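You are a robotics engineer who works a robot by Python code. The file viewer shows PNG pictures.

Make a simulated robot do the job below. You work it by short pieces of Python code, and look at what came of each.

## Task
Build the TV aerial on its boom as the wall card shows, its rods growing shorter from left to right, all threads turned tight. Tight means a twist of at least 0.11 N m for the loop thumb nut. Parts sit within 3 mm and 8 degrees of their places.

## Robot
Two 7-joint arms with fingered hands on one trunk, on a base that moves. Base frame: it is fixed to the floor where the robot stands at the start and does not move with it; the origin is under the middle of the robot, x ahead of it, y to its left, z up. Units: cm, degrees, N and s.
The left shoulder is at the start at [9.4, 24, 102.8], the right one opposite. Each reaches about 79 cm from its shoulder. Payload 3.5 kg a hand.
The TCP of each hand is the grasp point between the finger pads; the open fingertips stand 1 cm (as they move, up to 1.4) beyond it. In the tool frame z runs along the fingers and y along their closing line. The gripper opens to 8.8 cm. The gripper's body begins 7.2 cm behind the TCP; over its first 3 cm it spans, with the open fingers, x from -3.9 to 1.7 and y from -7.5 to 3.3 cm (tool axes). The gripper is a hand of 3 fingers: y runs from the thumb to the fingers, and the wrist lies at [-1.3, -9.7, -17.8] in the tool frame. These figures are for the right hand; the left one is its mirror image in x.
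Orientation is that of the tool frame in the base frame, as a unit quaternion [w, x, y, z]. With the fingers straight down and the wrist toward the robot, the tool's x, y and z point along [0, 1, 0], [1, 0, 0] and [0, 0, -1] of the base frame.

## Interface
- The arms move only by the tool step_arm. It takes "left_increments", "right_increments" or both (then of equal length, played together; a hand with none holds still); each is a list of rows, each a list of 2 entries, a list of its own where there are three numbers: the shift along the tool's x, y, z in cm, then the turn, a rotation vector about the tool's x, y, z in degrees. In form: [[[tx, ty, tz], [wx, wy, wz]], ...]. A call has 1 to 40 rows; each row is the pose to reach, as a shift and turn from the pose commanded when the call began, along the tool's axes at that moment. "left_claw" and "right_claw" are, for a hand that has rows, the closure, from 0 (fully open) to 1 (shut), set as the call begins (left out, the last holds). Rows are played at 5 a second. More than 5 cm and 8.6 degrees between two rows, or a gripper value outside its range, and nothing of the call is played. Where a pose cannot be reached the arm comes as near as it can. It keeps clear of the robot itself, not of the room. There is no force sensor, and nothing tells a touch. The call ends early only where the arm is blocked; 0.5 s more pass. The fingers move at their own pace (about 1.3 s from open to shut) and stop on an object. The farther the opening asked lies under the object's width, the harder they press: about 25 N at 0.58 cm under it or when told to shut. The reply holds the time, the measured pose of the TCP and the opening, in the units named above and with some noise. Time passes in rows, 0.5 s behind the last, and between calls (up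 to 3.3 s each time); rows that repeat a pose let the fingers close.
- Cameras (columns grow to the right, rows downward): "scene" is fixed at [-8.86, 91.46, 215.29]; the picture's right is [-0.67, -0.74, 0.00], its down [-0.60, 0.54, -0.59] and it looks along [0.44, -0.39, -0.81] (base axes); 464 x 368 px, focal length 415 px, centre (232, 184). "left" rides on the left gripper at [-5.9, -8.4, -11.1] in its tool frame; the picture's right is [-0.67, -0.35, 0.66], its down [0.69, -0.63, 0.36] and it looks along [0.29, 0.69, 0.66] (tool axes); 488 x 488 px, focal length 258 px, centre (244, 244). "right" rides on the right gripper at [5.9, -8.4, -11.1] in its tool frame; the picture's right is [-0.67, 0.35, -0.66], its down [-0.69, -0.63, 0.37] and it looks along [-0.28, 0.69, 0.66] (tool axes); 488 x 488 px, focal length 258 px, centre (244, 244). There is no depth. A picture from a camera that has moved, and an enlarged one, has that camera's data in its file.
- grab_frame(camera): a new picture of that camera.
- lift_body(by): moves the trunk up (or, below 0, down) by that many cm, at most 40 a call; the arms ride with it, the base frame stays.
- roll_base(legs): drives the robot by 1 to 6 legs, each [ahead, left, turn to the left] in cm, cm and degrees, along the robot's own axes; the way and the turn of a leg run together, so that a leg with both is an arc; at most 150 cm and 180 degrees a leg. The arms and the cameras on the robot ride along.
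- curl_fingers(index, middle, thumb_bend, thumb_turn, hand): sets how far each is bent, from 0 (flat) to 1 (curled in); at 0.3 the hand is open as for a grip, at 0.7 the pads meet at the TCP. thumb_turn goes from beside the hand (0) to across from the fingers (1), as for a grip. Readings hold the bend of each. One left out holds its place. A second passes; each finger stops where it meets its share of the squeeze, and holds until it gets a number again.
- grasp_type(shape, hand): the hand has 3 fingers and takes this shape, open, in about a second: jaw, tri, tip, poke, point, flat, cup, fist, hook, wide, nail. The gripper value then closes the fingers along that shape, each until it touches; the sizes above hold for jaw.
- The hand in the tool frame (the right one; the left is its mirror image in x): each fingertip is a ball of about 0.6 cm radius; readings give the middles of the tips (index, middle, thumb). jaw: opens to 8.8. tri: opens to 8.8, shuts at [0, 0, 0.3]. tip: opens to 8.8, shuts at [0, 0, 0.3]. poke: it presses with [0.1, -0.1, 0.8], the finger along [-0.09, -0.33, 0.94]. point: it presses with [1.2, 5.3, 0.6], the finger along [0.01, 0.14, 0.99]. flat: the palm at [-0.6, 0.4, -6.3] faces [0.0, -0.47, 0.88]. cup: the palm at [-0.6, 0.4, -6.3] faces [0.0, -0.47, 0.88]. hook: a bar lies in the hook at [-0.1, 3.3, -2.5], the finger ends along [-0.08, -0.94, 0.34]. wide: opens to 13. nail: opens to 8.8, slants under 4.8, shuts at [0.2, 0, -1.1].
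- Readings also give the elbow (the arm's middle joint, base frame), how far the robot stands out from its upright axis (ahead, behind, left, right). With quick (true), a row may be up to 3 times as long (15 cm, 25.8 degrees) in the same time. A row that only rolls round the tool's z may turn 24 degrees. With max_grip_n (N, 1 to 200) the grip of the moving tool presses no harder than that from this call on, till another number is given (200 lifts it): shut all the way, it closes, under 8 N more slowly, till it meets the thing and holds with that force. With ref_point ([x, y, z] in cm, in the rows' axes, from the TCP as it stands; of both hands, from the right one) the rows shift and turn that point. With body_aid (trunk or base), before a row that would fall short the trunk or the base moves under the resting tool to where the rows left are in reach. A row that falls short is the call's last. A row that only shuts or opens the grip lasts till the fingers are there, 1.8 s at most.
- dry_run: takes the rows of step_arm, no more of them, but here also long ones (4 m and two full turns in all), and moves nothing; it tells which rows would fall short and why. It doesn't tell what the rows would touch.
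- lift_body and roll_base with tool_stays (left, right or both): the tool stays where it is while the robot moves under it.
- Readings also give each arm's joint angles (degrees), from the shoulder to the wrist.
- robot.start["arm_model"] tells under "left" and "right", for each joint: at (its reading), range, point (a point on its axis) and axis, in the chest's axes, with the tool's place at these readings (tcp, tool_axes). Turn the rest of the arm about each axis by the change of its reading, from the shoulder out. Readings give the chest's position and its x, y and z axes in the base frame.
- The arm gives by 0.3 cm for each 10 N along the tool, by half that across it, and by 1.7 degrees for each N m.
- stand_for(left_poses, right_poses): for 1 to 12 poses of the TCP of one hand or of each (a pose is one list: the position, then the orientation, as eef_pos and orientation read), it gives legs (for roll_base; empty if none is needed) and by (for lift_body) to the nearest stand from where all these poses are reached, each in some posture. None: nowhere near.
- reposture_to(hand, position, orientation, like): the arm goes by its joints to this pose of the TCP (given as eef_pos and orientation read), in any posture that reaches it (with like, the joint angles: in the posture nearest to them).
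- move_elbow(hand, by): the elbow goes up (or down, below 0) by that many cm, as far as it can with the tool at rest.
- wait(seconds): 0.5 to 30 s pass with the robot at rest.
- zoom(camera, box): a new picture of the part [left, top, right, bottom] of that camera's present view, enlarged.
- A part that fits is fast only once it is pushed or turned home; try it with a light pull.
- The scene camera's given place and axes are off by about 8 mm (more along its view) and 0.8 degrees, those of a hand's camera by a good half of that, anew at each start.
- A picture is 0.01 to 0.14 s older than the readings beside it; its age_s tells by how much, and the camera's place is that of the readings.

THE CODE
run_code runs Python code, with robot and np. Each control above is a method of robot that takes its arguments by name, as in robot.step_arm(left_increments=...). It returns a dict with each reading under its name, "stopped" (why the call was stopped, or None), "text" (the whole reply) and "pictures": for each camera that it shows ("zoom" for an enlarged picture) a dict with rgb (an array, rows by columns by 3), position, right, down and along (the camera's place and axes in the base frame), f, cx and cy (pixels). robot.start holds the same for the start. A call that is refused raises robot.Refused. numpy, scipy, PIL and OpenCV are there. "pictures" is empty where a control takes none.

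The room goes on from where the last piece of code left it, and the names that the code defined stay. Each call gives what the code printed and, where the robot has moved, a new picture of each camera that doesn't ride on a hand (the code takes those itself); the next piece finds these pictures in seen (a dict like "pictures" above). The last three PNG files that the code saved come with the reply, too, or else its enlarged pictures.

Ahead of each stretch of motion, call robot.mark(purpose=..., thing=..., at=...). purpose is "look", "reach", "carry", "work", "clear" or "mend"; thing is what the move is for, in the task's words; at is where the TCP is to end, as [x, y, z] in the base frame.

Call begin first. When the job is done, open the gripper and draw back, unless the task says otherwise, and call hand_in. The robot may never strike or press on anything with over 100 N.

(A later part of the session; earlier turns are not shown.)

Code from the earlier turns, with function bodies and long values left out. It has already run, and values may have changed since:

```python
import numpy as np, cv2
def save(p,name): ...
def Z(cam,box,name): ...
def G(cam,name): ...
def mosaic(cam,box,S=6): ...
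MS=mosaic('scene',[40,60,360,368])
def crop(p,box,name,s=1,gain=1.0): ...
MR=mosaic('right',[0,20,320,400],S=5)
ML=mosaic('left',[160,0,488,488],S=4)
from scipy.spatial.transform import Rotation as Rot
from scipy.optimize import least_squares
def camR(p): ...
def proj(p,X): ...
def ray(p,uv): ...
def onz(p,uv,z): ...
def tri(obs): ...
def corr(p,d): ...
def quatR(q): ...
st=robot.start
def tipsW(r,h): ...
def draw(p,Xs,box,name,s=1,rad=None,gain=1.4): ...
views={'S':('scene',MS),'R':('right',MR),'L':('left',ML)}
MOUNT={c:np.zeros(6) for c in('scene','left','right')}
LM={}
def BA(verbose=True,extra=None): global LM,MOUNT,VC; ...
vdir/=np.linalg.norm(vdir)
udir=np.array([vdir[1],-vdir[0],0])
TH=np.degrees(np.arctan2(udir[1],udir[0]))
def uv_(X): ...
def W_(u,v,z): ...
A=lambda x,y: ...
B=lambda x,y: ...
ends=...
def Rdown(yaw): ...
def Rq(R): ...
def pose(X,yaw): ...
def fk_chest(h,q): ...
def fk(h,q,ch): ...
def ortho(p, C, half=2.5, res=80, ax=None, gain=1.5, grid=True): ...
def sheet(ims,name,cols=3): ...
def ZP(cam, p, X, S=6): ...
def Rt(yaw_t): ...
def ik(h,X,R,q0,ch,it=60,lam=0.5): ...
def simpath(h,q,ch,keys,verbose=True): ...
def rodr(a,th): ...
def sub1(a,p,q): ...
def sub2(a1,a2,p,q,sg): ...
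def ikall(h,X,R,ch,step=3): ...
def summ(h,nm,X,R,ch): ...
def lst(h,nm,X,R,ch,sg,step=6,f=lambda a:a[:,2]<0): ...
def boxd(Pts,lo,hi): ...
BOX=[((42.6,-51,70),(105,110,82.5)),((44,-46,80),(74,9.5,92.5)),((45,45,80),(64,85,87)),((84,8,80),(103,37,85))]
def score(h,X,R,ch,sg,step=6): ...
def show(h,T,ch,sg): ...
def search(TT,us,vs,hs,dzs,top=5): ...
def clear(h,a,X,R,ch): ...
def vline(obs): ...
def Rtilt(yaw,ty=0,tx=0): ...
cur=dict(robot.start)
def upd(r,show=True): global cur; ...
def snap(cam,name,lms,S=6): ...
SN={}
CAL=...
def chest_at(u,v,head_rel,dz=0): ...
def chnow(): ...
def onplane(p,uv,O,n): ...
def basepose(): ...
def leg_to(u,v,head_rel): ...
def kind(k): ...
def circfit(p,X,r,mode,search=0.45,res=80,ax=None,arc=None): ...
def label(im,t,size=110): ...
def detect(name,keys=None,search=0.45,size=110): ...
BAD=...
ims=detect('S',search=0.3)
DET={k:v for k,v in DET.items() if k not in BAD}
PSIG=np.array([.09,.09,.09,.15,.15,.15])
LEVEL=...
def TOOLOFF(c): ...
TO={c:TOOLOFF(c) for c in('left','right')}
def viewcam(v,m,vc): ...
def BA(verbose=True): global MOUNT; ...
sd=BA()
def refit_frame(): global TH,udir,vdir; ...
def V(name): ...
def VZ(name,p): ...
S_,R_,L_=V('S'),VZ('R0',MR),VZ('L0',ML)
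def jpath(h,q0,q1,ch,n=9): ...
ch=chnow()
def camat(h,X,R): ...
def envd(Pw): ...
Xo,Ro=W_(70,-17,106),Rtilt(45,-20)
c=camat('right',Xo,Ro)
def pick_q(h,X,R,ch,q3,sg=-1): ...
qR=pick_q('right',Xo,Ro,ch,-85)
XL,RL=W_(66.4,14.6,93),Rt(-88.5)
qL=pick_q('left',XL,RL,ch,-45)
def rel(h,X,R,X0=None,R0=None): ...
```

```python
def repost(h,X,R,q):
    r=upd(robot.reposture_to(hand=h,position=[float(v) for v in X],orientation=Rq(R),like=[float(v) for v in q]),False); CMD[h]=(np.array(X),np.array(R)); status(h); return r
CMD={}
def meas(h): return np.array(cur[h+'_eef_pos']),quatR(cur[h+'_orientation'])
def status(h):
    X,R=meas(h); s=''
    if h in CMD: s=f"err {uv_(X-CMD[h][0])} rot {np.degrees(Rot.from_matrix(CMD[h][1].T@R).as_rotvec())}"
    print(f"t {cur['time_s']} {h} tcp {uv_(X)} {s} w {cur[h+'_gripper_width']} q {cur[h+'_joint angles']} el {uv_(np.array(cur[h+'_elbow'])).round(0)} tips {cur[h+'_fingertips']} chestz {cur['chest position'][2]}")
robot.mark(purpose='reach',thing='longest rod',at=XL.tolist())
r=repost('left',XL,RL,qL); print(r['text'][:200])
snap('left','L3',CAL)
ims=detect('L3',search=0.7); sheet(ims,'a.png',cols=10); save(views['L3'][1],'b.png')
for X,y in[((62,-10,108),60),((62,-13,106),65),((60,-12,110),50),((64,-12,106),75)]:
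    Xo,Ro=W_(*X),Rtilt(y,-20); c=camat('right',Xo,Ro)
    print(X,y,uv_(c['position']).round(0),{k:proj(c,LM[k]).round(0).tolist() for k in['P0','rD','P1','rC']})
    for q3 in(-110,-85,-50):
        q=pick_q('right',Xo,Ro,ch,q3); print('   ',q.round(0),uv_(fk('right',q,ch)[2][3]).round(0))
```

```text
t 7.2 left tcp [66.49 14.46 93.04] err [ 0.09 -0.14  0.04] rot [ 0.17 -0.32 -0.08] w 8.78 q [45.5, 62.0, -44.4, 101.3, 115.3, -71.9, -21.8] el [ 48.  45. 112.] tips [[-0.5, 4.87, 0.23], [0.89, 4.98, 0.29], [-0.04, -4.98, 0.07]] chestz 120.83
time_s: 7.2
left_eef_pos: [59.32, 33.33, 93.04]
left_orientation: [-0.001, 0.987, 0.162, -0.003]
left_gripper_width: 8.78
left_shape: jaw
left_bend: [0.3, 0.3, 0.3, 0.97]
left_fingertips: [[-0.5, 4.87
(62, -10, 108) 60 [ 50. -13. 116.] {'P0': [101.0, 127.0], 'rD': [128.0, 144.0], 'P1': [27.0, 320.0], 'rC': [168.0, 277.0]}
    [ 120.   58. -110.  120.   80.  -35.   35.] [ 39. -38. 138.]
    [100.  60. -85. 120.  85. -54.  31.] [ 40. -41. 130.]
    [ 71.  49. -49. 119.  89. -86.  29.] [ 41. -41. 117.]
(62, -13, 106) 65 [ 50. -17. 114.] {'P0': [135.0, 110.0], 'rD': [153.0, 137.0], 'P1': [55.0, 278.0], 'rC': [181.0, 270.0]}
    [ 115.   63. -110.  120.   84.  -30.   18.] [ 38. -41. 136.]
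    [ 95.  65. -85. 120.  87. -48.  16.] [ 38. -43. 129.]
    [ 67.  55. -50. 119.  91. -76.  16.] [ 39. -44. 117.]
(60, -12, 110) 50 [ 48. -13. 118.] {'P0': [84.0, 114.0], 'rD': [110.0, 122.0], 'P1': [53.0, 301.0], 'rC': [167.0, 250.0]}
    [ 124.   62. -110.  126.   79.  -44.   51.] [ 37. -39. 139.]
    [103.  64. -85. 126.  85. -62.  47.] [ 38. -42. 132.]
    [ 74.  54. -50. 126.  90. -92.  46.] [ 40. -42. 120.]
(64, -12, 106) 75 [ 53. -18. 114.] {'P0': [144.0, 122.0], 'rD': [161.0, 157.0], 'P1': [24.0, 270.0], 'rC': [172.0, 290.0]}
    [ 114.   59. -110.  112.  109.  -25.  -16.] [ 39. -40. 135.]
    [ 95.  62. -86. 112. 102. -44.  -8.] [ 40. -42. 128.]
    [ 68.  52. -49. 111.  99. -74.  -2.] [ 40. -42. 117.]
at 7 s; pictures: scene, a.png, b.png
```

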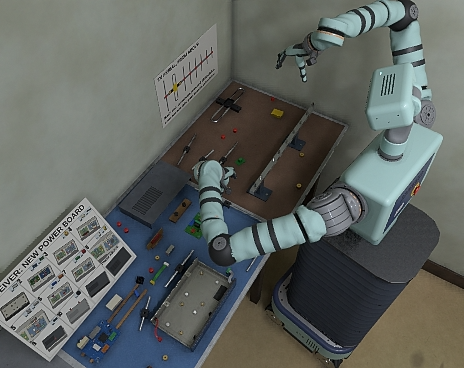

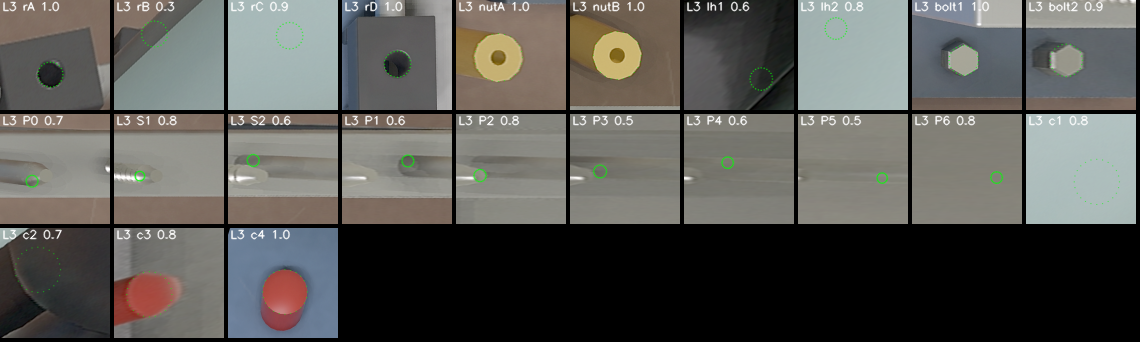

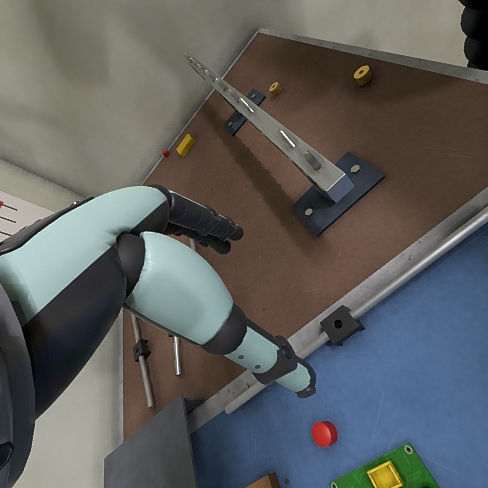

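```python
def keep(name,keys):
    for k in [k for k in DET if k[0]==name and k[1] not in keys]: DET.pop(k)
keep('L3',['rA','rD','nutA','nutB','bolt1','c4'])
Xo,Ro=W_(62,-11,108),Rtilt(60,-20); qR=pick_q('right',Xo,Ro,chnow(),-98); print(qR)
robot.mark(purpose='reach',thing='red cap',at=Xo.tolist())
r=repost('right',Xo,Ro,qR)
snap('right','R3',CAL)
ims=detect('R3',search=0.7); sheet(ims,'a.png',cols=10); save(views['R3'][1],'b.png')
```

```text
[110.    60.73 -98.15 119.92  84.02 -43.46  30.36]
t 11.2 right tcp [ 62.02 -11.04 107.92] err [ 0.02 -0.04 -0.08] rot [0.21 0.04 0.2 ] w 8.75 q [109.9, 61.3, -97.5, 121.0, 83.6, -44.3, 31.4] el [ 39. -40. 134.] tips [[0.49, 4.94, 0.21], [-0.9, 4.98, 0.31], [0.05, -4.99, 0.09]] chestz 120.8
at 11 s; pictures: scene, a.png, b.png
```

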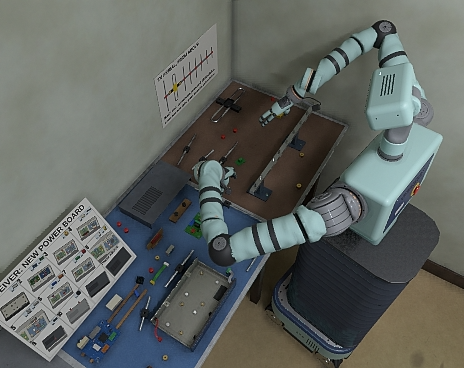

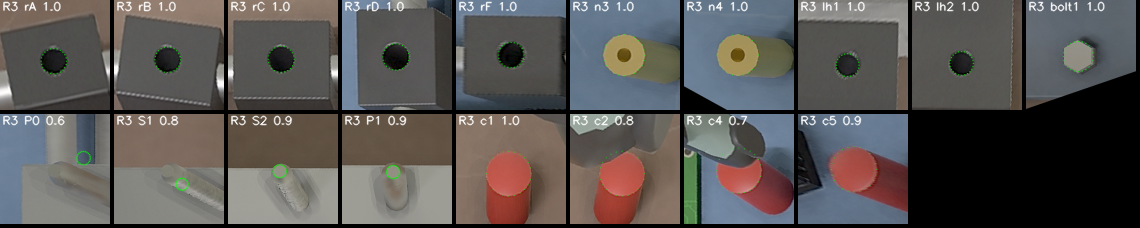

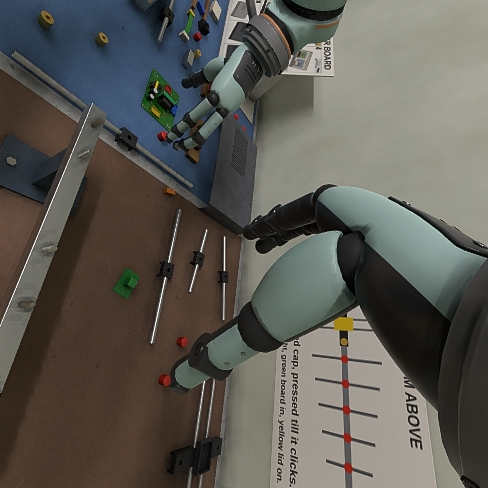

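```python
keep('R3',['rA','rB','rC','rD','rF','n3','n4','lh1','lh2','bolt1','S2','P1','c1'])
import inspect
SIGK=0.35
src_scale=1
def BA(verbose=True):
    global MOUNT
    cnt={}
    for (v,k),d in DET.items(): cnt.setdefault(k,[]).append(v)
    inlevel={k for g in LEVEL for k in g}
    names=[k for k in cnt if len(cnt[k])>=2 or k in inlevel]; ni={k:i for i,k in enumerate(names)}
    vs=sorted({v for (v,k) in DET if k in ni and views[v][0]!='scene'}); cams=['scene','left','right']
    x0=np.concatenate([MOUNT[c] for c in cams]+[VC.get(v,np.zeros(6)) for v in vs]+[LM[k] for k in names])
    byv={}
    for (v,k),d in DET.items():
        if k in ni:
            s=(0.25 if views[v][0]=='scene' else 0.035)*(2 if k[0] in 'PSb' else 1)
            if views[v][0]!='scene': s=np.hypot(s,0.008*258/np.linalg.norm(LM[k]-views[v][1]['position']))
            byv.setdefault(v,[]).append((ni[k],d[0][0],d[0][1],s))
    byv={v:np.array(a,float) for v,a in byv.items()}
    def unpack(x): return {c:x[6*i:6*i+6] for i,c in enumerate(cams)},{v:x[18+6*i:24+6*i] for i,v in enumerate(vs)},x[18+6*len(vs):].reshape(-1,3)
    CR={v:camR(views[v][1]) for v in byv}
    def pr(v,d,X):
        p=views[v][1]; c=((X-p['position'])@CR[v]-d[:3])@Rot.from_rotvec(np.radians(d[3:])).as_matrix()
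        return np.stack([p['cx']+p['f']*c[:,0]/c[:,2],p['cy']+p['f']*c[:,1]/c[:,2]],-1)
    def res(x):
        m,vc,X=unpack(x); r=[]
        for v,a in byv.items(): r.append(((pr(v,m[views[v][0]]+vc.get(v,0),X[a[:,0].astype(int)])-a[:,1:3])/a[:,3:4]).ravel())
        r.append(m['scene']/np.array([.6,.6,1.2,.6,.6,.6]))
        for c in('left','right'): r.append(m[c]/np.array([.35,.35,.6,.35,.35,.35]))
        for v in vs:
            d=vc[v]; r.append(np.r_[d[:3]+np.cross(np.radians(d[3:]),TO[views[v][0]]),d[3:]]/PSIG)
        for g in LEVEL:
            z=np.array([X[ni[k],2] for k in g if k in ni])
            if len(z)>1: r.append((z-z.mean())/0.01)
        if EXTRA: r.append(EXTRA({k:X[i] for k,i in ni.items()},m,vc))
        return np.concatenate(r)
    s=least_squares(res,x0,loss='soft_l1',f_scale=2.5)
    MOUNT,vc,X=unpack(s.x); VC.update(vc); LM.update({k:X[i].copy() for k,i in ni.items()})
    sd=np.sqrt(np.diag(np.linalg.pinv(s.jac.T@s.jac))); ms,_,Xs=unpack(sd)
    if verbose:
        for c in cams: print(c,MOUNT[c],'+-',ms[c])
        for v,a in byv.items():
            if verbose is not True and v not in verbose: continue
            e=(pr(v,MOUNT[views[v][0]]+vc.get(v,0),X[a[:,0].astype(int)])-a[:,1:3])/a[:,3:4]; w=np.argmax(np.linalg.norm(e,axis=1))
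            print(v,len(a),'rms/sig',np.sqrt((e**2).mean()).round(2),'worst',names[int(a[w,0])],e[w],vc.get(v,''))
    refit_frame()
    return {k:Xs[i] for k,i in ni.items()}
EXTRA=None
PSIG=np.array([.07,.07,.07,.12,.12,.12])
sd=BA()
for k in ['rD','P0','c4','c3','lh1','nutA']: print(k,uv_(LM[k]),sd[k])
tp=tipsW(cur,'left'); q=V('R3'); pz=ZP('right',q,tp.mean(0),S=5); a=draw(VZ('R3',pz),tp,[0,0,488,488],None,s=1.5,rad=0.6)
S_=V('S'); ps=ZP('scene',S_,tipsW(cur,'right').mean(0),S=6); b=draw(corr(ps,MOUNT['scene']),tipsW(cur,'right'),[0,0,464,368],None,s=1.5,rad=0.6)
sheet([a,b],'a.png',cols=2)
```

```text
scene [-0.16  0.09 -0.72  0.37 -0.08 -0.37] +- [0.23 0.18 0.31 0.03 0.09 0.11]
left [-0.19  0.2   0.16  0.2  -0.26  0.03] +- [0.15 0.11 0.18 0.1  0.08 0.1 ]
right [ 0.31  0.25 -0.08  0.03  0.35 -0.19] +- [0.17 0.07 0.18 0.11 0.07 0.1 ]
L0 19 rms/sig 0.21 worst rC [-0.65  0.06] [ 0.05  0.07  0.03 -0.01 -0.03  0.03]
R0 17 rms/sig 0.26 worst bolt2 [ 0.82 -0.53] [ 0.08  0.01 -0.09 -0.04 -0.02  0.07]
L1 21 rms/sig 0.27 worst S2 [-0.74 -0.27] [ 0.04 -0.03 -0.08  0.06  0.    0.01]
R1 19 rms/sig 0.28 worst bolt2 [-0.47  0.74] [ 0.02  0.04  0.03  0.02  0.03 -0.04]
L2 11 rms/sig 0.35 worst n3 [-0.67 -0.49] [-0.01 -0.03  0.13 -0.06  0.02 -0.01]
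R2 13 rms/sig 0.21 worst lh2 [0.55 0.25] [-0.11 -0.02  0.05 -0.01  0.02 -0.01]
S 21 rms/sig 0.33 worst rE [-0.79 -0.56] 
L3 6 rms/sig 0.24 worst bolt1 [0.45 0.23] [-0.09  0.01 -0.07  0.04 -0.01 -0.04]
R3 13 rms/sig 0.22 worst rD [0.4  0.29] [ 0.   -0.01 -0.01  0.04 -0.01 -0.04]
rD [66.5  14.56 81.7 ] [0.07 0.07 0.24]
P0 [58.89  6.76 91.12] [0.06 0.06 0.23]
c4 [72.62 20.42 81.43] [0.08 0.08 0.24]
c3 [ 79.84 -48.15  81.43] [0.14 0.14 0.24]
lh1 [100.83 -33.62  81.7 ] [0.14 0.16 0.24]
nutA [ 52.68 -23.44  81.52] [0.09 0.08 0.24]
at 11 s; pictures: a.png
```

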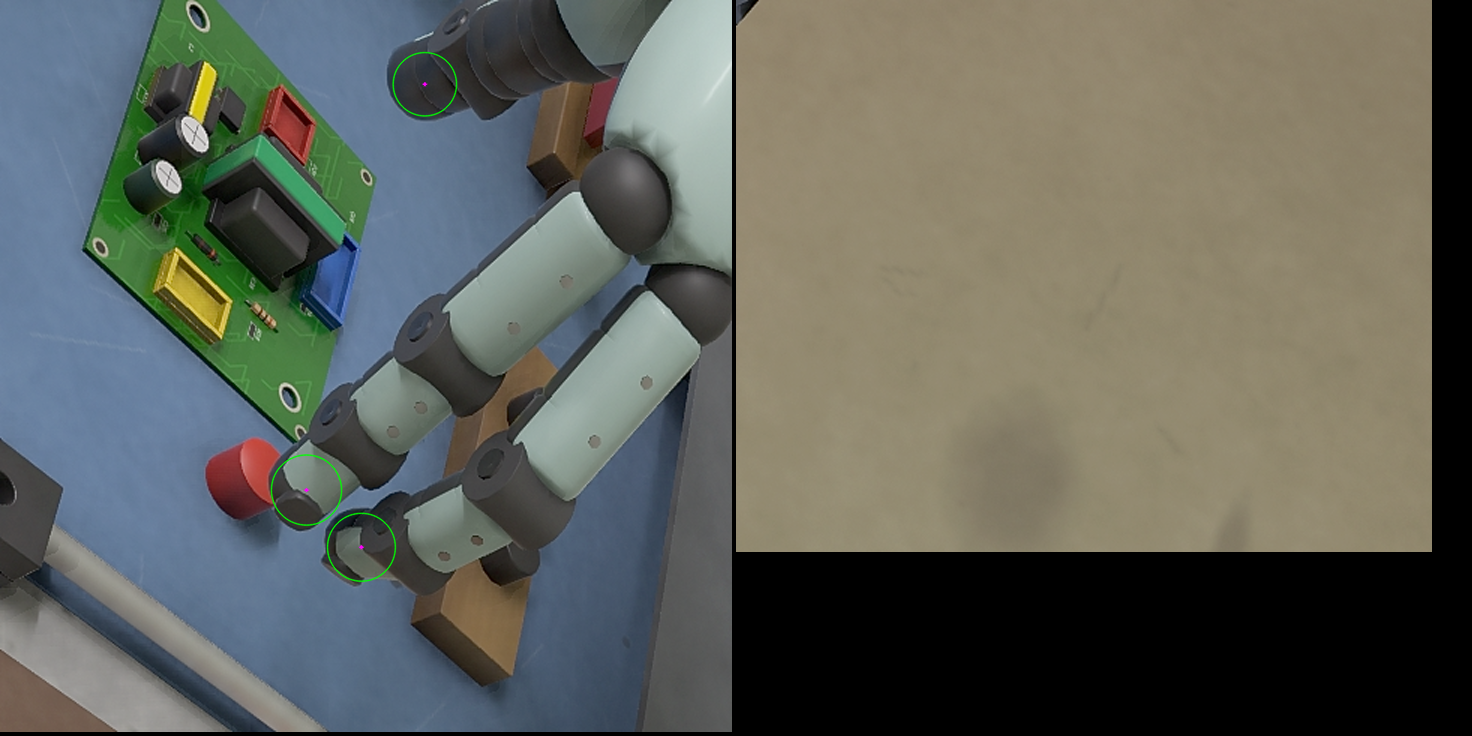

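```python
SC=robot.grab_frame(camera='scene')['pictures']['scene']
def scam(): return corr(SC,MOUNT['scene'])
def mkpath(X0,R0,wps,v=3.8,w=7.5,vend=None):
    # wps: (X,R,blend). Rounded corners, even pace, gentle start and end.
    P=[np.asarray(X0,float)]+[np.asarray(a[0],float) for a in wps]; RV=[np.zeros(3)]
    Rs=[R0]+[a[1] for a in wps]; bl=[0]+[a[2] if len(a)>2 else 0 for a in wps]; n=len(P)
    def at(i,s): return P[i]+(P[i+1]-P[i])*s, Rs[i]@Rot.from_rotvec(Rot.from_matrix(Rs[i].T@Rs[i+1]).as_rotvec()*s).as_matrix()
    def mix(a,b,s): return a[0]+(b[0]-a[0])*s, a[1]@Rot.from_rotvec(Rot.from_matrix(a[1].T@b[1]).as_rotvec()*s).as_matrix()
    L=[max(np.linalg.norm(P[i+1]-P[i]),1e-6) for i in range(n-1)]; D=[]
    for i in range(n-1):
        s0=min(bl[i]/L[i],.5) if i>0 else 0; s1=1-(min(bl[i+1]/L[i],.5) if i<n-2 else 0)
        D+=[at(i,s) for s in np.linspace(s0,s1,25)]
        if i<n-2 and bl[i+1]>0:
            a=at(i,s1); b=(P[i+1],Rs[i+1]); c=at(i+1,min(bl[i+1]/L[i+1],.5))
            D+=[mix(mix(a,b,s),mix(b,c,s),s) for s in np.linspace(0,1,16)[1:-1]]
    c=[0]
    for a,b in zip(D[:-1],D[1:]): c.append(c[-1]+max(np.linalg.norm(b[0]-a[0])/v,np.degrees(Rot.from_matrix(a[1].T@b[1]).magnitude())/w,1e-9))
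    c=np.array(c); T=c[-1]
    for N in range(1,200):
        k=np.arange(N); st_=np.minimum(1,np.minimum(0.55+0.45*k,(vend or 0.35)+0.33*(N-1-k)))
        if st_.sum()>=T: break
    ts=np.cumsum(st_)/st_.sum()*T; out=[]
    for t_ in ts:
        j=min(np.searchsorted(c,t_-1e-9),len(D)-1); j=max(j,1); out.append(mix(D[j-1],D[j],min(1,(t_-c[j-1])/(c[j]-c[j-1]))))
    return out
def play(h,poses,claw=None,grip=None,dry=False,quiet=False,**kw):
    X0,R0=CMD[h]; rows=[rel(h,X,R,X0,R0) for X,R in poses]; a={h+'_increments':rows}
    if dry: return robot.dry_run(**a)['text']
    if claw is not None: a[h+'_claw']=float(claw)
    if grip is not None: a['max_grip_n']=grip
    r=upd(robot.step_arm(**a,**kw),False); CMD[h]=poses[-1]
    extra=[l for l in r['text'].split('\n') if not any(l.startswith(s) for s in('time_s','left_','right_','trunk travel','robot x','stands out','chest '))]
    if extra: print('MSG',extra)
    if r.get('stopped') or np.linalg.norm(meas(h)[0]-poses[-1][0])>1.0: status(h); CMD[h]=meas(h); raise RuntimeError('move fell short')
    if not quiet: status(h)
    return r
def go(h,wps,claw=None,grip=None,v=3.8,w=7.5,vend=None,hold=0,check=True,dry=False,**kw):
    poses=mkpath(*CMD[h],wps,v,w,vend); poses+=[poses[-1]]*hold
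    if check or dry:
        t=play(h,poses[:40],dry=True)
        if dry: return len(poses),t.split('\n')[0]
        if not t.startswith('every row'): raise RuntimeError(t)
    for i in range(0,len(poses),40): r=play(h,poses[i:i+40],claw if i==0 else None,grip if i==0 else None,**kw)
    return r
def clawfor(wd): return 1-wd/8.8
# block yaw from rod ends
S_=V('S')
RODYAW={}
for k,(a,b) in ends.items():
    a=onz(S_,a,81.2); b=onz(S_,b,81.2); d=uv_(a-b); RODYAW[k]=np.degrees(np.arctan2(d[1],d[0])); print(k,RODYAW[k].round(1),np.linalg.norm(d).round(1))
RL=Rt(RODYAW['rD']-90)
Xg=LM['rD']-RL[:,0]*0.15
robot.mark(purpose='reach',thing='longest rod',at=(Xg+[0,0,0.3]).tolist())
r=go('left',[(Xg+[0,0,2.6],RL)],claw=clawfor(3.4),v=2.5)
snap('left','L4',['rD','bolt1','c4','nutB']); save(views['L4'][1],'b.png')
ims=detect('L4'); print({k:uv_(v[1]) for k,v in DET.items() if k[0]=='L4'})
tp=tipsW(cur,'left'); q=V('R3'); pz=ZP('right',q,(tp.mean(0)+LM['rD'])/2,S=6); a=draw(VZ('R3',pz),tp,[0,0,488,488],None,s=1.5,rad=0.6)
pz=ZP('left',V('L4'),(tp.mean(0)+LM['rD'])/2,S=3.5); b=draw(VZ('L4',pz),tp,[0,0,488,488],None,s=1.5,rad=0.6)
sheet([a,b],'a.png',cols=2)
```

```text
rA -78.9 19.1
rB -97.5 14.0
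rC -90.0 24.1
rD 1.4 30.0
rE -90.8 21.4
rF -90.5 16.3
rG -68.3 11.4
MSG ["left joints allow a turn about the tool's z of: [210.0, -170.0]"]
t 12.7 left tcp [66.52 14.51 84.18] err [ 0.17 -0.05 -0.12] rot [ 0.17 -0.32 -0.2 ] w 3.19 q [39.0, 54.6, -46.1, 92.9, 108.3, -66.3, -31.6] el [ 47.  44. 107.] tips [[-0.53, 1.96, 0.37], [0.85, 2.27, 0.29], [0.08, -1.88, 0.21]] chestz 120.8
{('L4', 'rD'): array([-0.12,  0.45,  0.  ]), ('L4', 'bolt1'): array([ 0.03, -0.06,  0.  ]), ('L4', 'c4'): array([0.12, 0.05, 0.  ])}
at 13 s; pictures: scene, b.png, a.png
```

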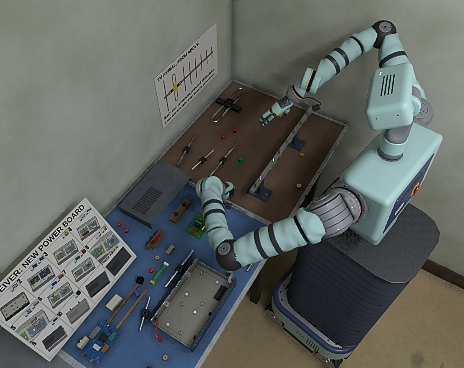

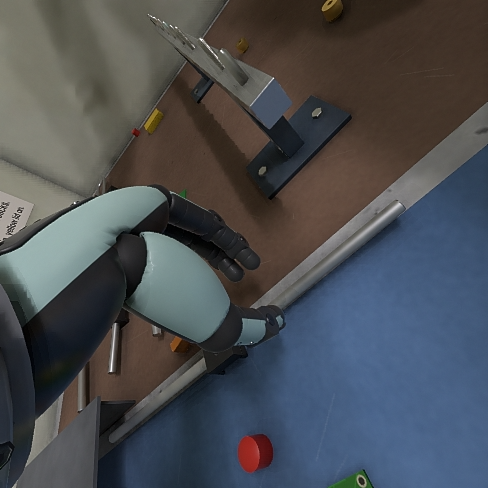

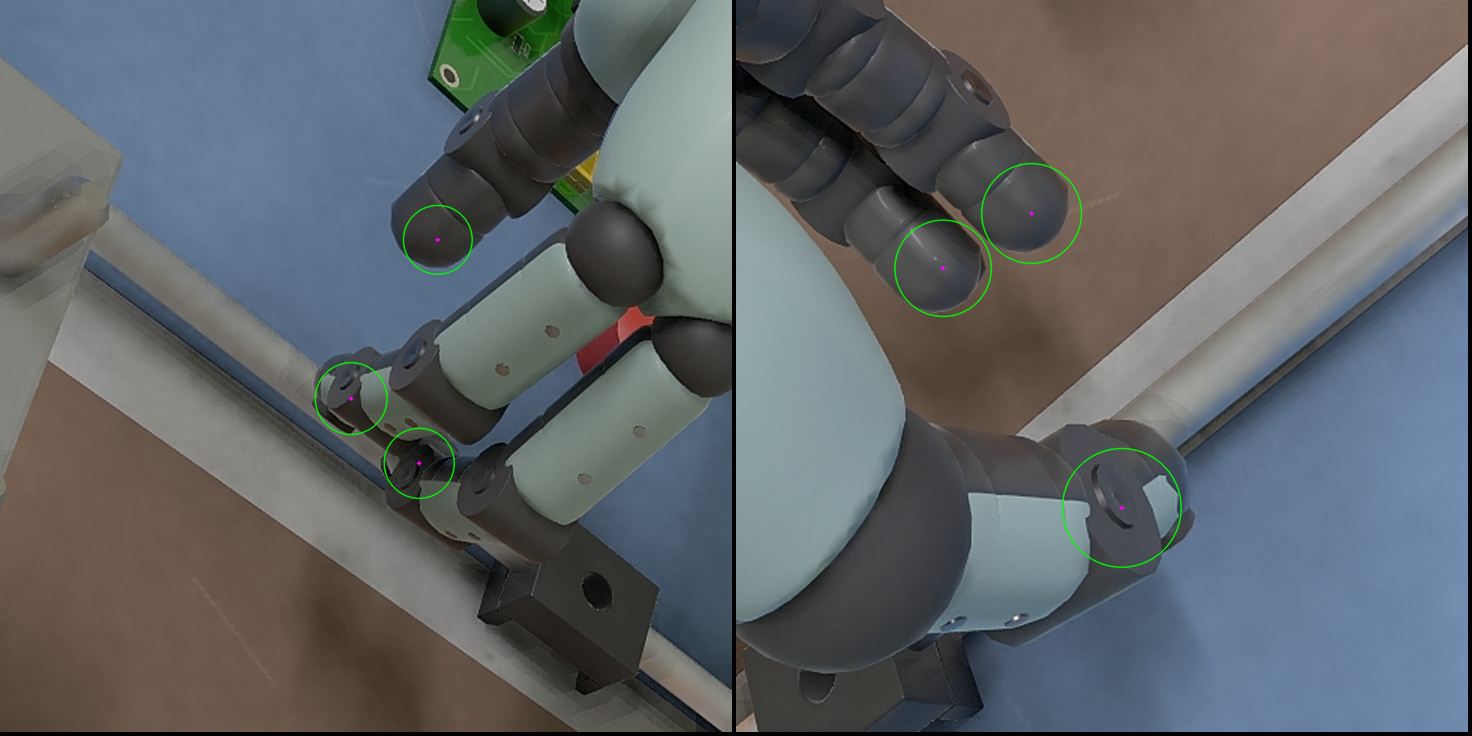

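```python
keep('L4',['bolt1','c4'])
OFFS={'left':(W_(0.12,-0.08,-0.05),np.array([0.17,-0.32,-0.14])),'right':(np.zeros(3),np.zeros(3))}
def aim(h,X,R):
    o,w=OFFS[h]; return np.asarray(X)-o,R@Rot.from_rotvec(-np.radians(w)).as_matrix()
def grip(h,claw,n=None,rows=1,**kw): return play(h,[CMD[h]]*rows,claw=claw,grip=n,**kw)
Xg=LM['rD']-RL[:,0]*0.15; Xg[2]=81.55
r=go('left',[aim('left',Xg,RL)],v=1.4)
r=grip('left',1.0,15)
def look(h,X,S=6,name=None):
    base=robot.grab_frame(camera=h)['pictures'][h] if h!='scene' else SC
    q=corr(base,MOUNT[h]); p=ZP(h,q,X,S)
    if name: views[name]=(h,base); VC[name]=np.zeros(6)
    return corr(p,MOUNT[h])
def show_(p,Xs=(),s=1.5,rad=None,gain=1.5): return draw(p,Xs,[0,0,2000,2000],None,s=s,rad=rad,gain=gain)
pl=look('left',LM['rD'],5); pr_=look('right',LM['rD'],6)
sheet([show_(pl,tipsW(cur,'left'),rad=.6),show_(pr_,tipsW(cur,'left'),rad=.6)],'a.png',cols=2)
Y,R_,ok,th=circfit(pl,LM['rD'],0.365,'dark'); print(uv_(Y-LM['rD']),R_,ok)
```

```text
MSG ["left joints allow a turn about the tool's z of: [210.0, -170.0]"]
t 14.1 left tcp [66.27 14.54 81.51] err [ 0.03 -0.1  -0.09] rot [-0.17 -0.38  0.11] w 3.28 q [36.9, 52.1, -46.2, 89.5, 107.2, -64.6, -36.3] el [ 46.  43. 106.] tips [[-0.58, 2.29, 0.22], [0.85, 2.27, 0.29], [-0.02, -2.29, 0.28]] chestz 120.8
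MSG ["left joints allow a turn about the tool's z of: [210.0, -170.0]"]
t 15.8 left tcp [66.27 14.52 81.56] err [ 0.04 -0.12 -0.04] rot [-0.17 -0.37 -0.  ] w 0.18 q [37.0, 52.1, -46.2, 89.6, 107.2, -64.6, -36.2] el [ 46.  43. 106.] tips [[-0.49, 0.7, 0.37], [0.79, 0.59, 0.33], [0.04, -0.53, 0.19]] chestz 120.8
[-0.09  0.    0.  ] 0.36074175824949706 0.4027777777777778
at 16 s; pictures: scene, a.png
```

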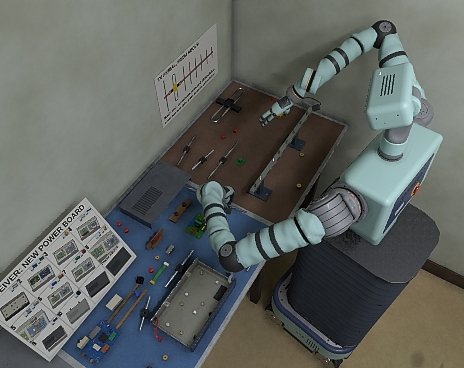

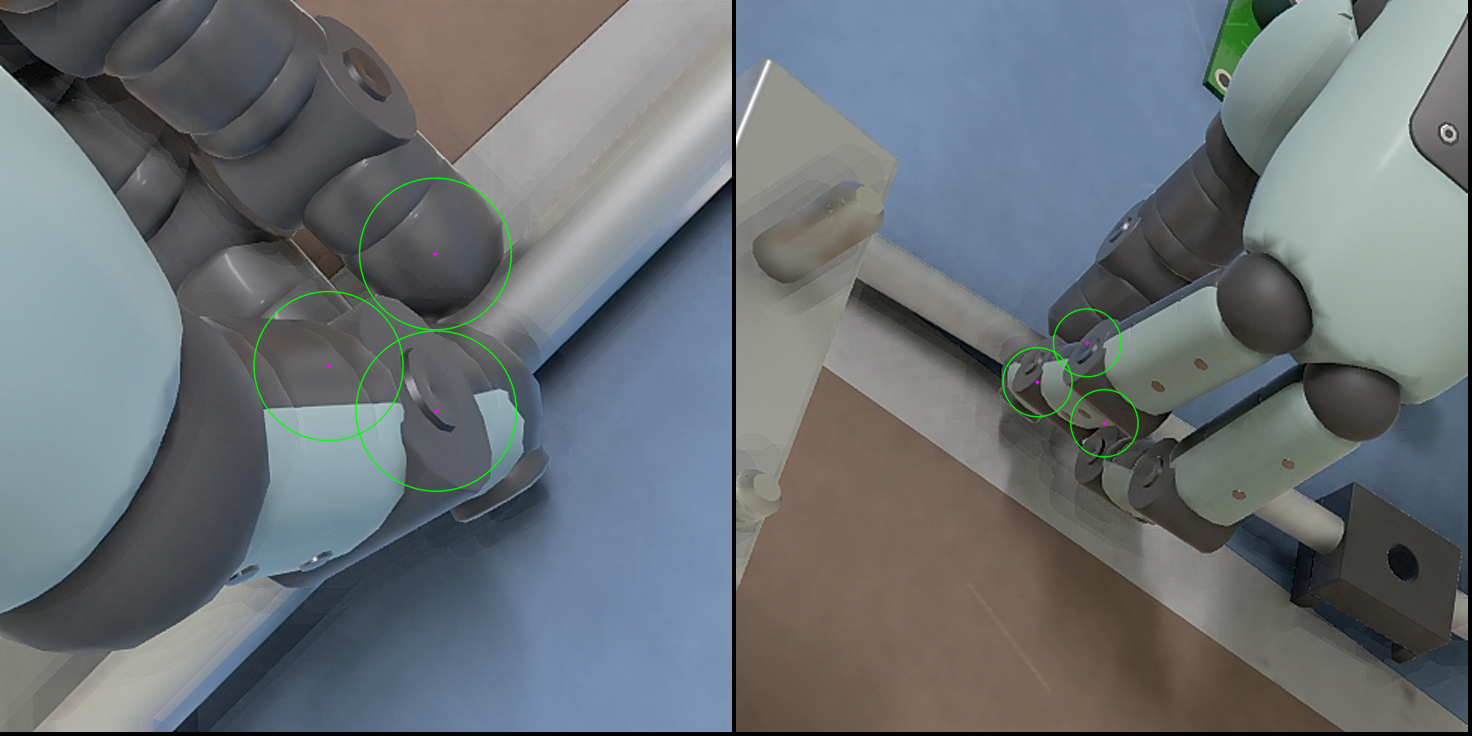

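```python
qr=V('R3'); b=robot.grab_frame(camera='right')['pictures']['right']
ims=[]
for p in [VZ('R3',views['R3'][1]),corr(b,MOUNT['right']),VZ('L3',views['L3'][1]),VZ('L4',views['L4'][1])]:
    ims.append(ortho(p,LM['rD'],half=18,res=14,grid=False)); cv2.drawMarker(ims[-1],(252,252),(255,0,255))
ps=look('scene',LM['rD'],3); ims.append(ortho(ps,LM['rD'],half=18,res=14,grid=False)); cv2.drawMarker(ims[-1],(252,252),(255,0,255))
ims.append(ortho(V('S'),LM['rD'],half=18,res=14,grid=False)); cv2.drawMarker(ims[-1],(252,252),(255,0,255))
sheet(ims,'a.png',cols=3)
print(uv_(onz(pr_,((1403-736)/1.5,563/1.5),81.7)))
```

```text
[73.24 15.32 81.7 ]
at 16 s; pictures: a.png
```

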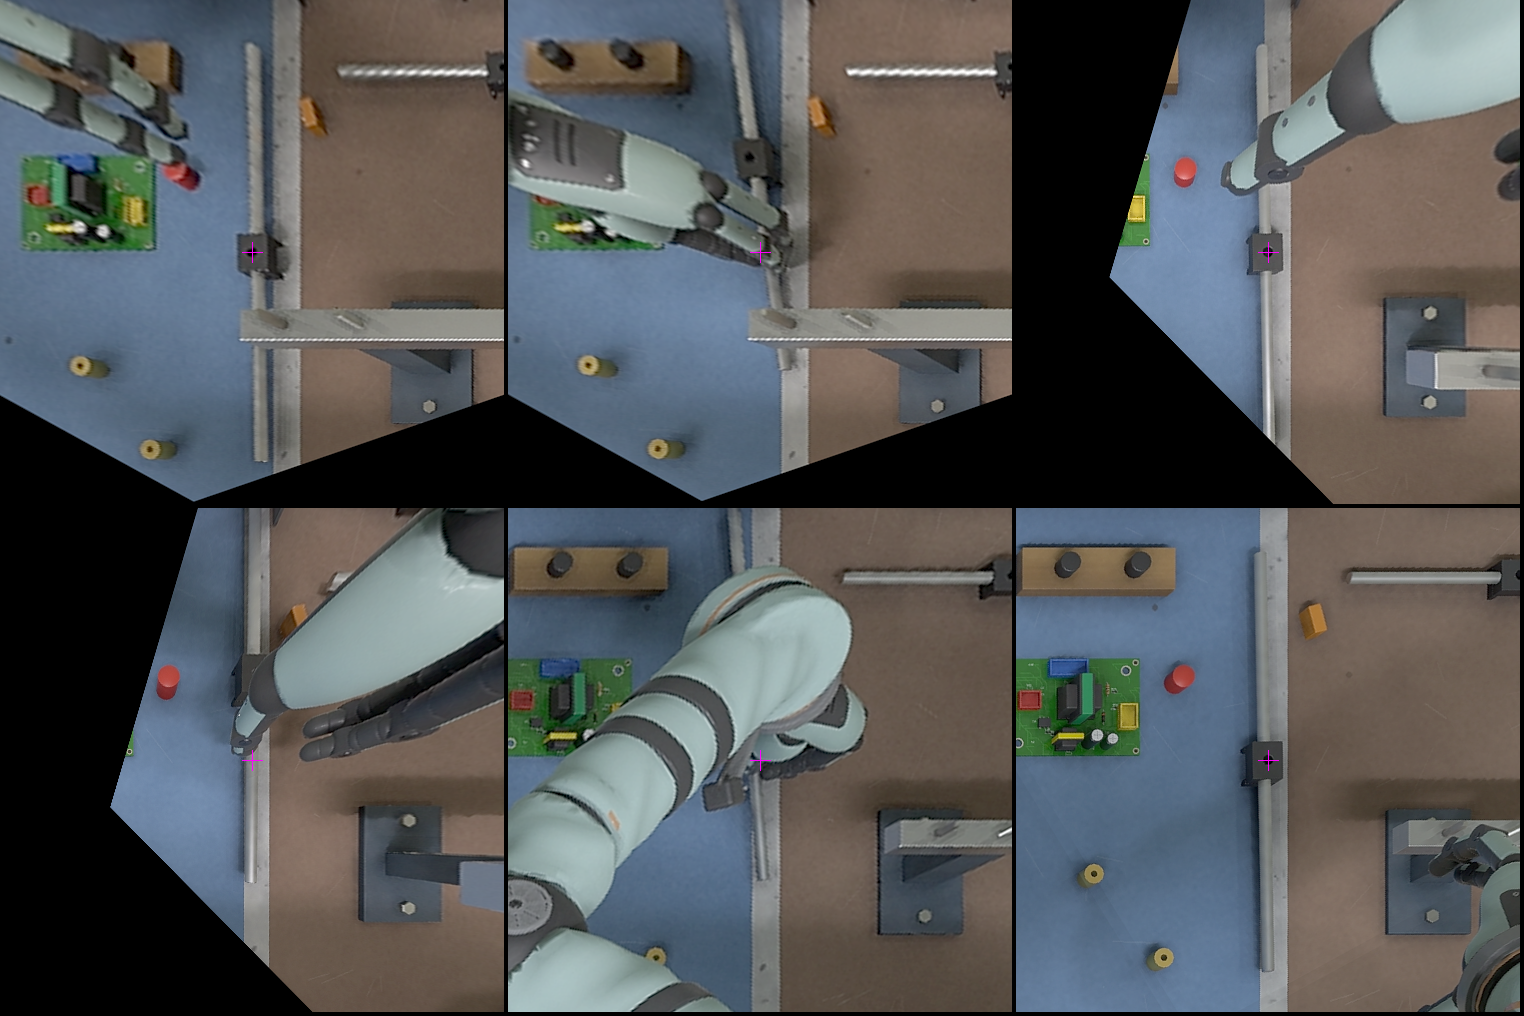

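```python
p1=look('right',W_(82,16,81),3.0); p2=look('scene',W_(86,18,81),6)
sheet([show_(p1),show_(p2)],'a.png',cols=2)
sheet([ortho(p2,W_(84,17,81.2),half=12,res=28),ortho(V('S'),W_(84,17,81.2),half=12,res=28)],'b.png',cols=2)
S_,R_,L_=V('S'),VZ('R0',MR),VZ('L0',ML)
for k,o in dict(cov1=[(S_,A(214,632)),(R_,(303,200)),(L_,(357,782))],cov1b=[(R_,(296,268)),(L_,(389,811))],cov2=[(R_,(485,62)),(S_,A(24,540)),(L_,(230,727))]).items():
    X,e=tri(o); print(k,uv_(X),np.round(e,2))
Y=onz(pr_,((1403-736)/1.5,563/1.5),81.7); Y,R_r,ok,th=circfit(pr_,Y,0.365,'dark'); print(uv_(Y),R_r,ok)
```

```text
cov1 [84.65 11.74 84.08] [0.02 0.02 0.03]
cov1b [85.62 11.82 80.16] [0.02 0.02]
cov2 [100.34  12.02  84.18] [0.06 0.06 0.04]
[73.25 15.32 81.7 ] 0.37414032735348446 1.0
at 16 s; pictures: a.png, b.png
```

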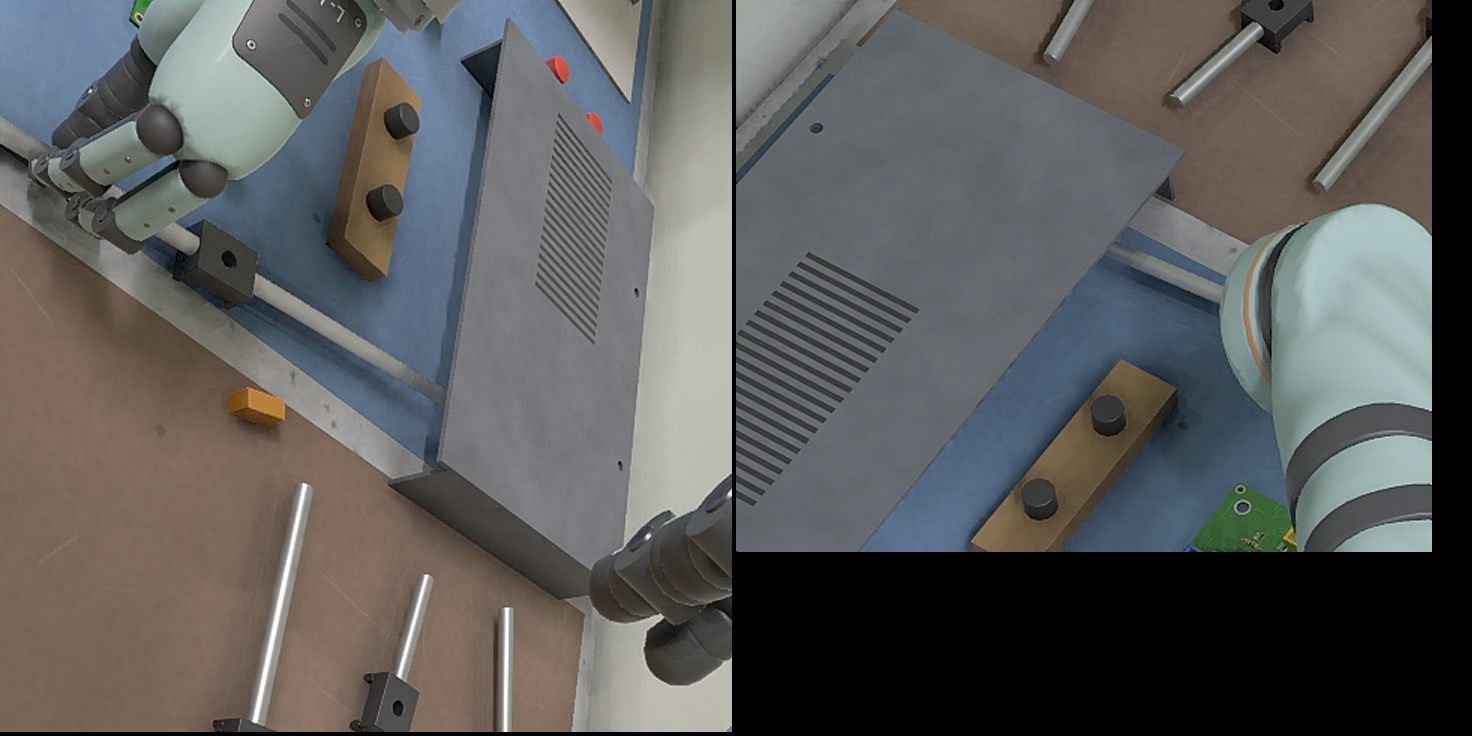

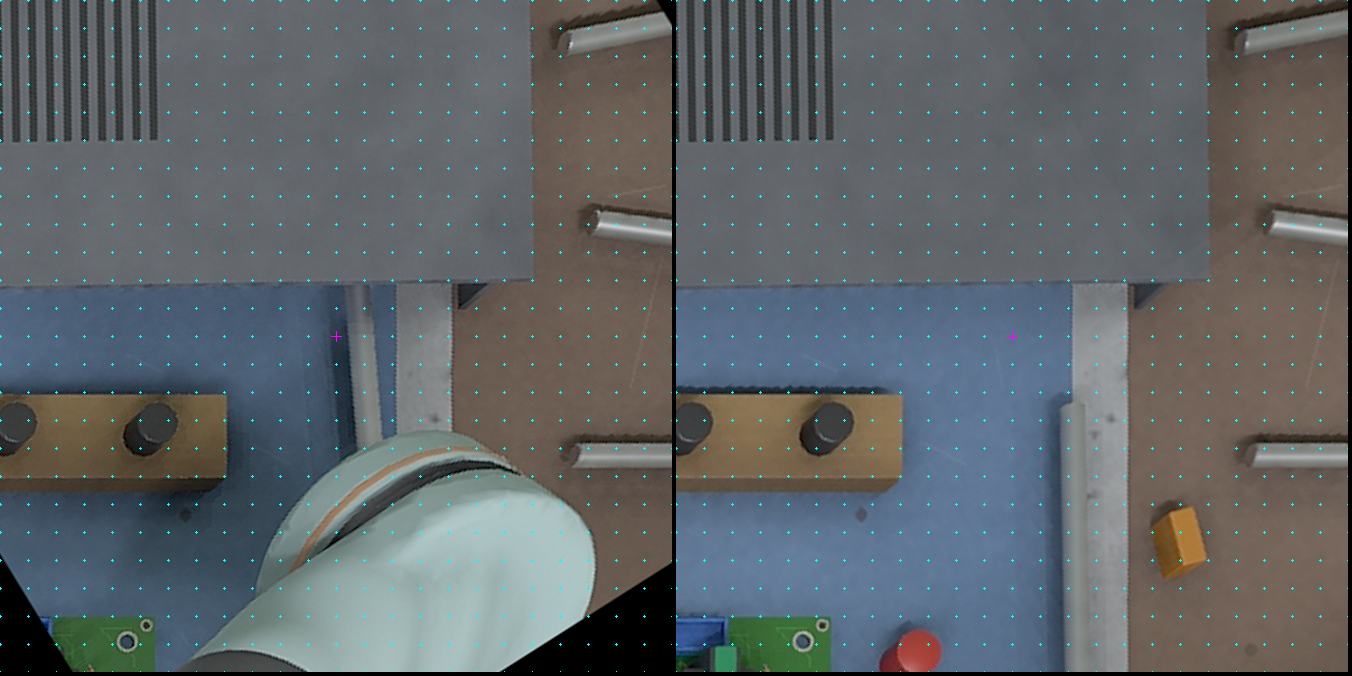

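```python
C=W_(63.5,14.6,81.25)
pa=look('left',C,2.2); pb=look('right',C,5)
sheet([ortho(pa,C,half=6,res=55),ortho(pb,C,half=6,res=55)],'a.png',cols=2)
print([uv_(t) for t in tipsW(cur,'left')],uv_(pa['position']),uv_(pb['position']))
```

```text
[array([65.8 , 13.81, 81.19]), array([67.08, 13.95, 81.23]), array([66.3 , 15.05, 81.37])] [60.53 22.9  92.57] [ 49.94 -13.83 116.59]
at 16 s; pictures: a.png
```

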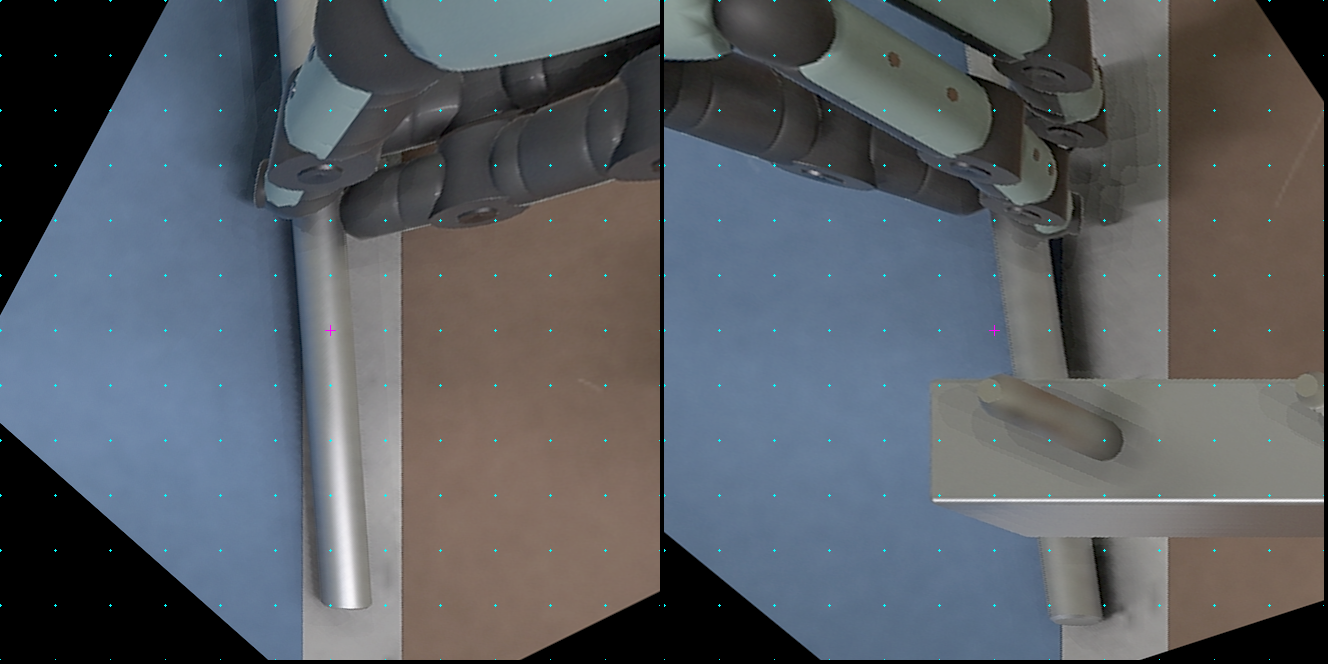

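```python
for k in[k for k in DET if k[1]=='rD']: DET[k[0],'rDold']=DET.pop(k)
LM['rDold']=LM['rD'].copy(); LEVEL[1].append('rDold'); LM['rD']=W_(73.27,15.32,81.70)
RL=Rt(4.0-90); Xg=LM['rD']-RL[:,0]*0.15
robot.mark(purpose='mend',thing='longest rod',at=Xg.tolist())
X0=CMD['left'][0]
r=go('left',[(X0+[0,0,2.4],CMD['left'][1],1.5),aim('left',Xg+[0,0,2.3],RL)],claw=clawfor(3.4),v=1.6)
pb=look('right',LM['rD'],5); Y,R_r,ok,th=circfit(pb,LM['rD'],0.365,'dark'); print(uv_(Y),R_r,ok)
pa=look('left',LM['rD'],1.0); pb2=look('right',LM['rD'],2.0)
sheet([ortho(pb,LM['rD'],half=3,res=70),ortho(pa,LM['rD']-[0,0,.45],half=16,res=20),ortho(pb2,LM['rD']-[0,0,.45],half=16,res=20)],'a.png',cols=3)
```

```text
MSG ["left joints allow a turn about the tool's z of: [70.0, -200.0]"]
t 17.7 left tcp [73.03 15.39 84.07] err [ 0.03 -0.    0.02] rot [ 0.24 -0.07  0.18] w 3.41 q [45.3, 48.3, -44.8, 74.5, 113.9, -70.9, -40.0] el [ 49.  40. 107.] tips [[-0.39, 2.29, 0.34], [1.08, 2.25, 0.4], [-0.02, -2.44, 0.2]] chestz 120.8
[73.19 15.37 81.7 ] 0.3568059258430544 1.0
at 18 s; pictures: scene, a.png
```

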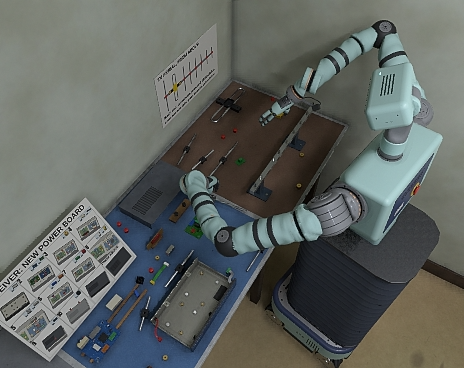

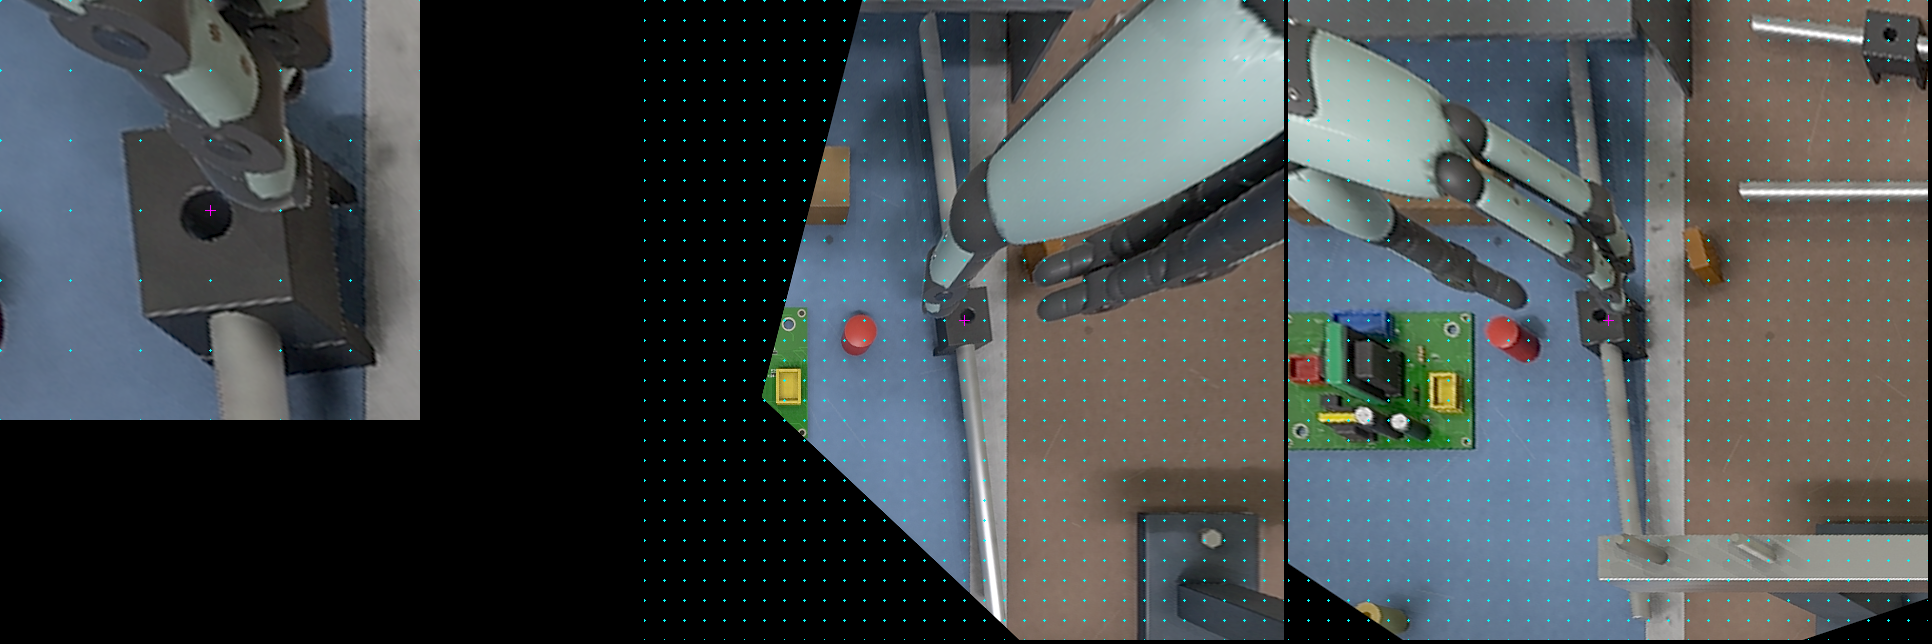

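```python
LM['rD']=W_(73.19,15.36,81.70); RL=Rt(6.1-90); Xg=LM['rD']-RL[:,0]*0.15; Xg[2]=81.52
robot.mark(purpose='reach',thing='longest rod',at=Xg.tolist())
r=go('left',[aim('left',Xg,RL)],v=1.4)
pb=look('left',LM['rD'],6); Y,R_r,ok,th=circfit(pb,LM['rD'],0.365,'dark'); print(uv_(Y),R_r,ok)
assert np.linalg.norm(Y-LM['rD'])<0.3 and ok>0.8
r=grip('left',1.0,15)
pl=look('left',LM['rD'],5); Y,R_r,ok,th=circfit(pl,LM['rD'],0.365,'dark'); print(uv_(Y),R_r,ok)
pr_=look('right',LM['rD'],6)
sheet([show_(pl,tipsW(cur,'left'),rad=.55),show_(pr_,tipsW(cur,'left'),rad=.55)],'a.png',cols=2)
```

```text
MSG ["left joints allow a turn about the tool's z of: [60.0, -190.0]"]
t 19.0 left tcp [72.87 15.42 81.57] err [-0.06 -0.01  0.  ] rot [-0.12 -0.03  0.17] w 3.41 q [43.2, 46.5, -44.7, 72.5, 111.3, -67.6, -41.7] el [ 49.  40. 106.] tips [[-0.39, 2.29, 0.34], [1.08, 2.25, 0.4], [-0.02, -2.44, 0.2]] chestz 120.8
[73.18 15.35 81.7 ] 0.360937807944641 1.0
MSG ["left joints allow a turn about the tool's z of: [60.0, -190.0]"]
t 20.4 left tcp [72.9  15.4  81.58] err [-0.02 -0.03  0.01] rot [-0.15  0.08  0.17] w 1.83 q [43.3, 46.5, -44.7, 72.5, 111.3, -67.6, -41.6] el [ 49.  40. 106.] tips [[-0.47, 1.41, 0.3], [1.04, 1.31, 0.28], [-0.05, -1.64, 0.22]] chestz 120.8
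[73.18 15.5  81.7 ] 0.36224473794310497 1.0
at 20 s; pictures: scene, a.png
```

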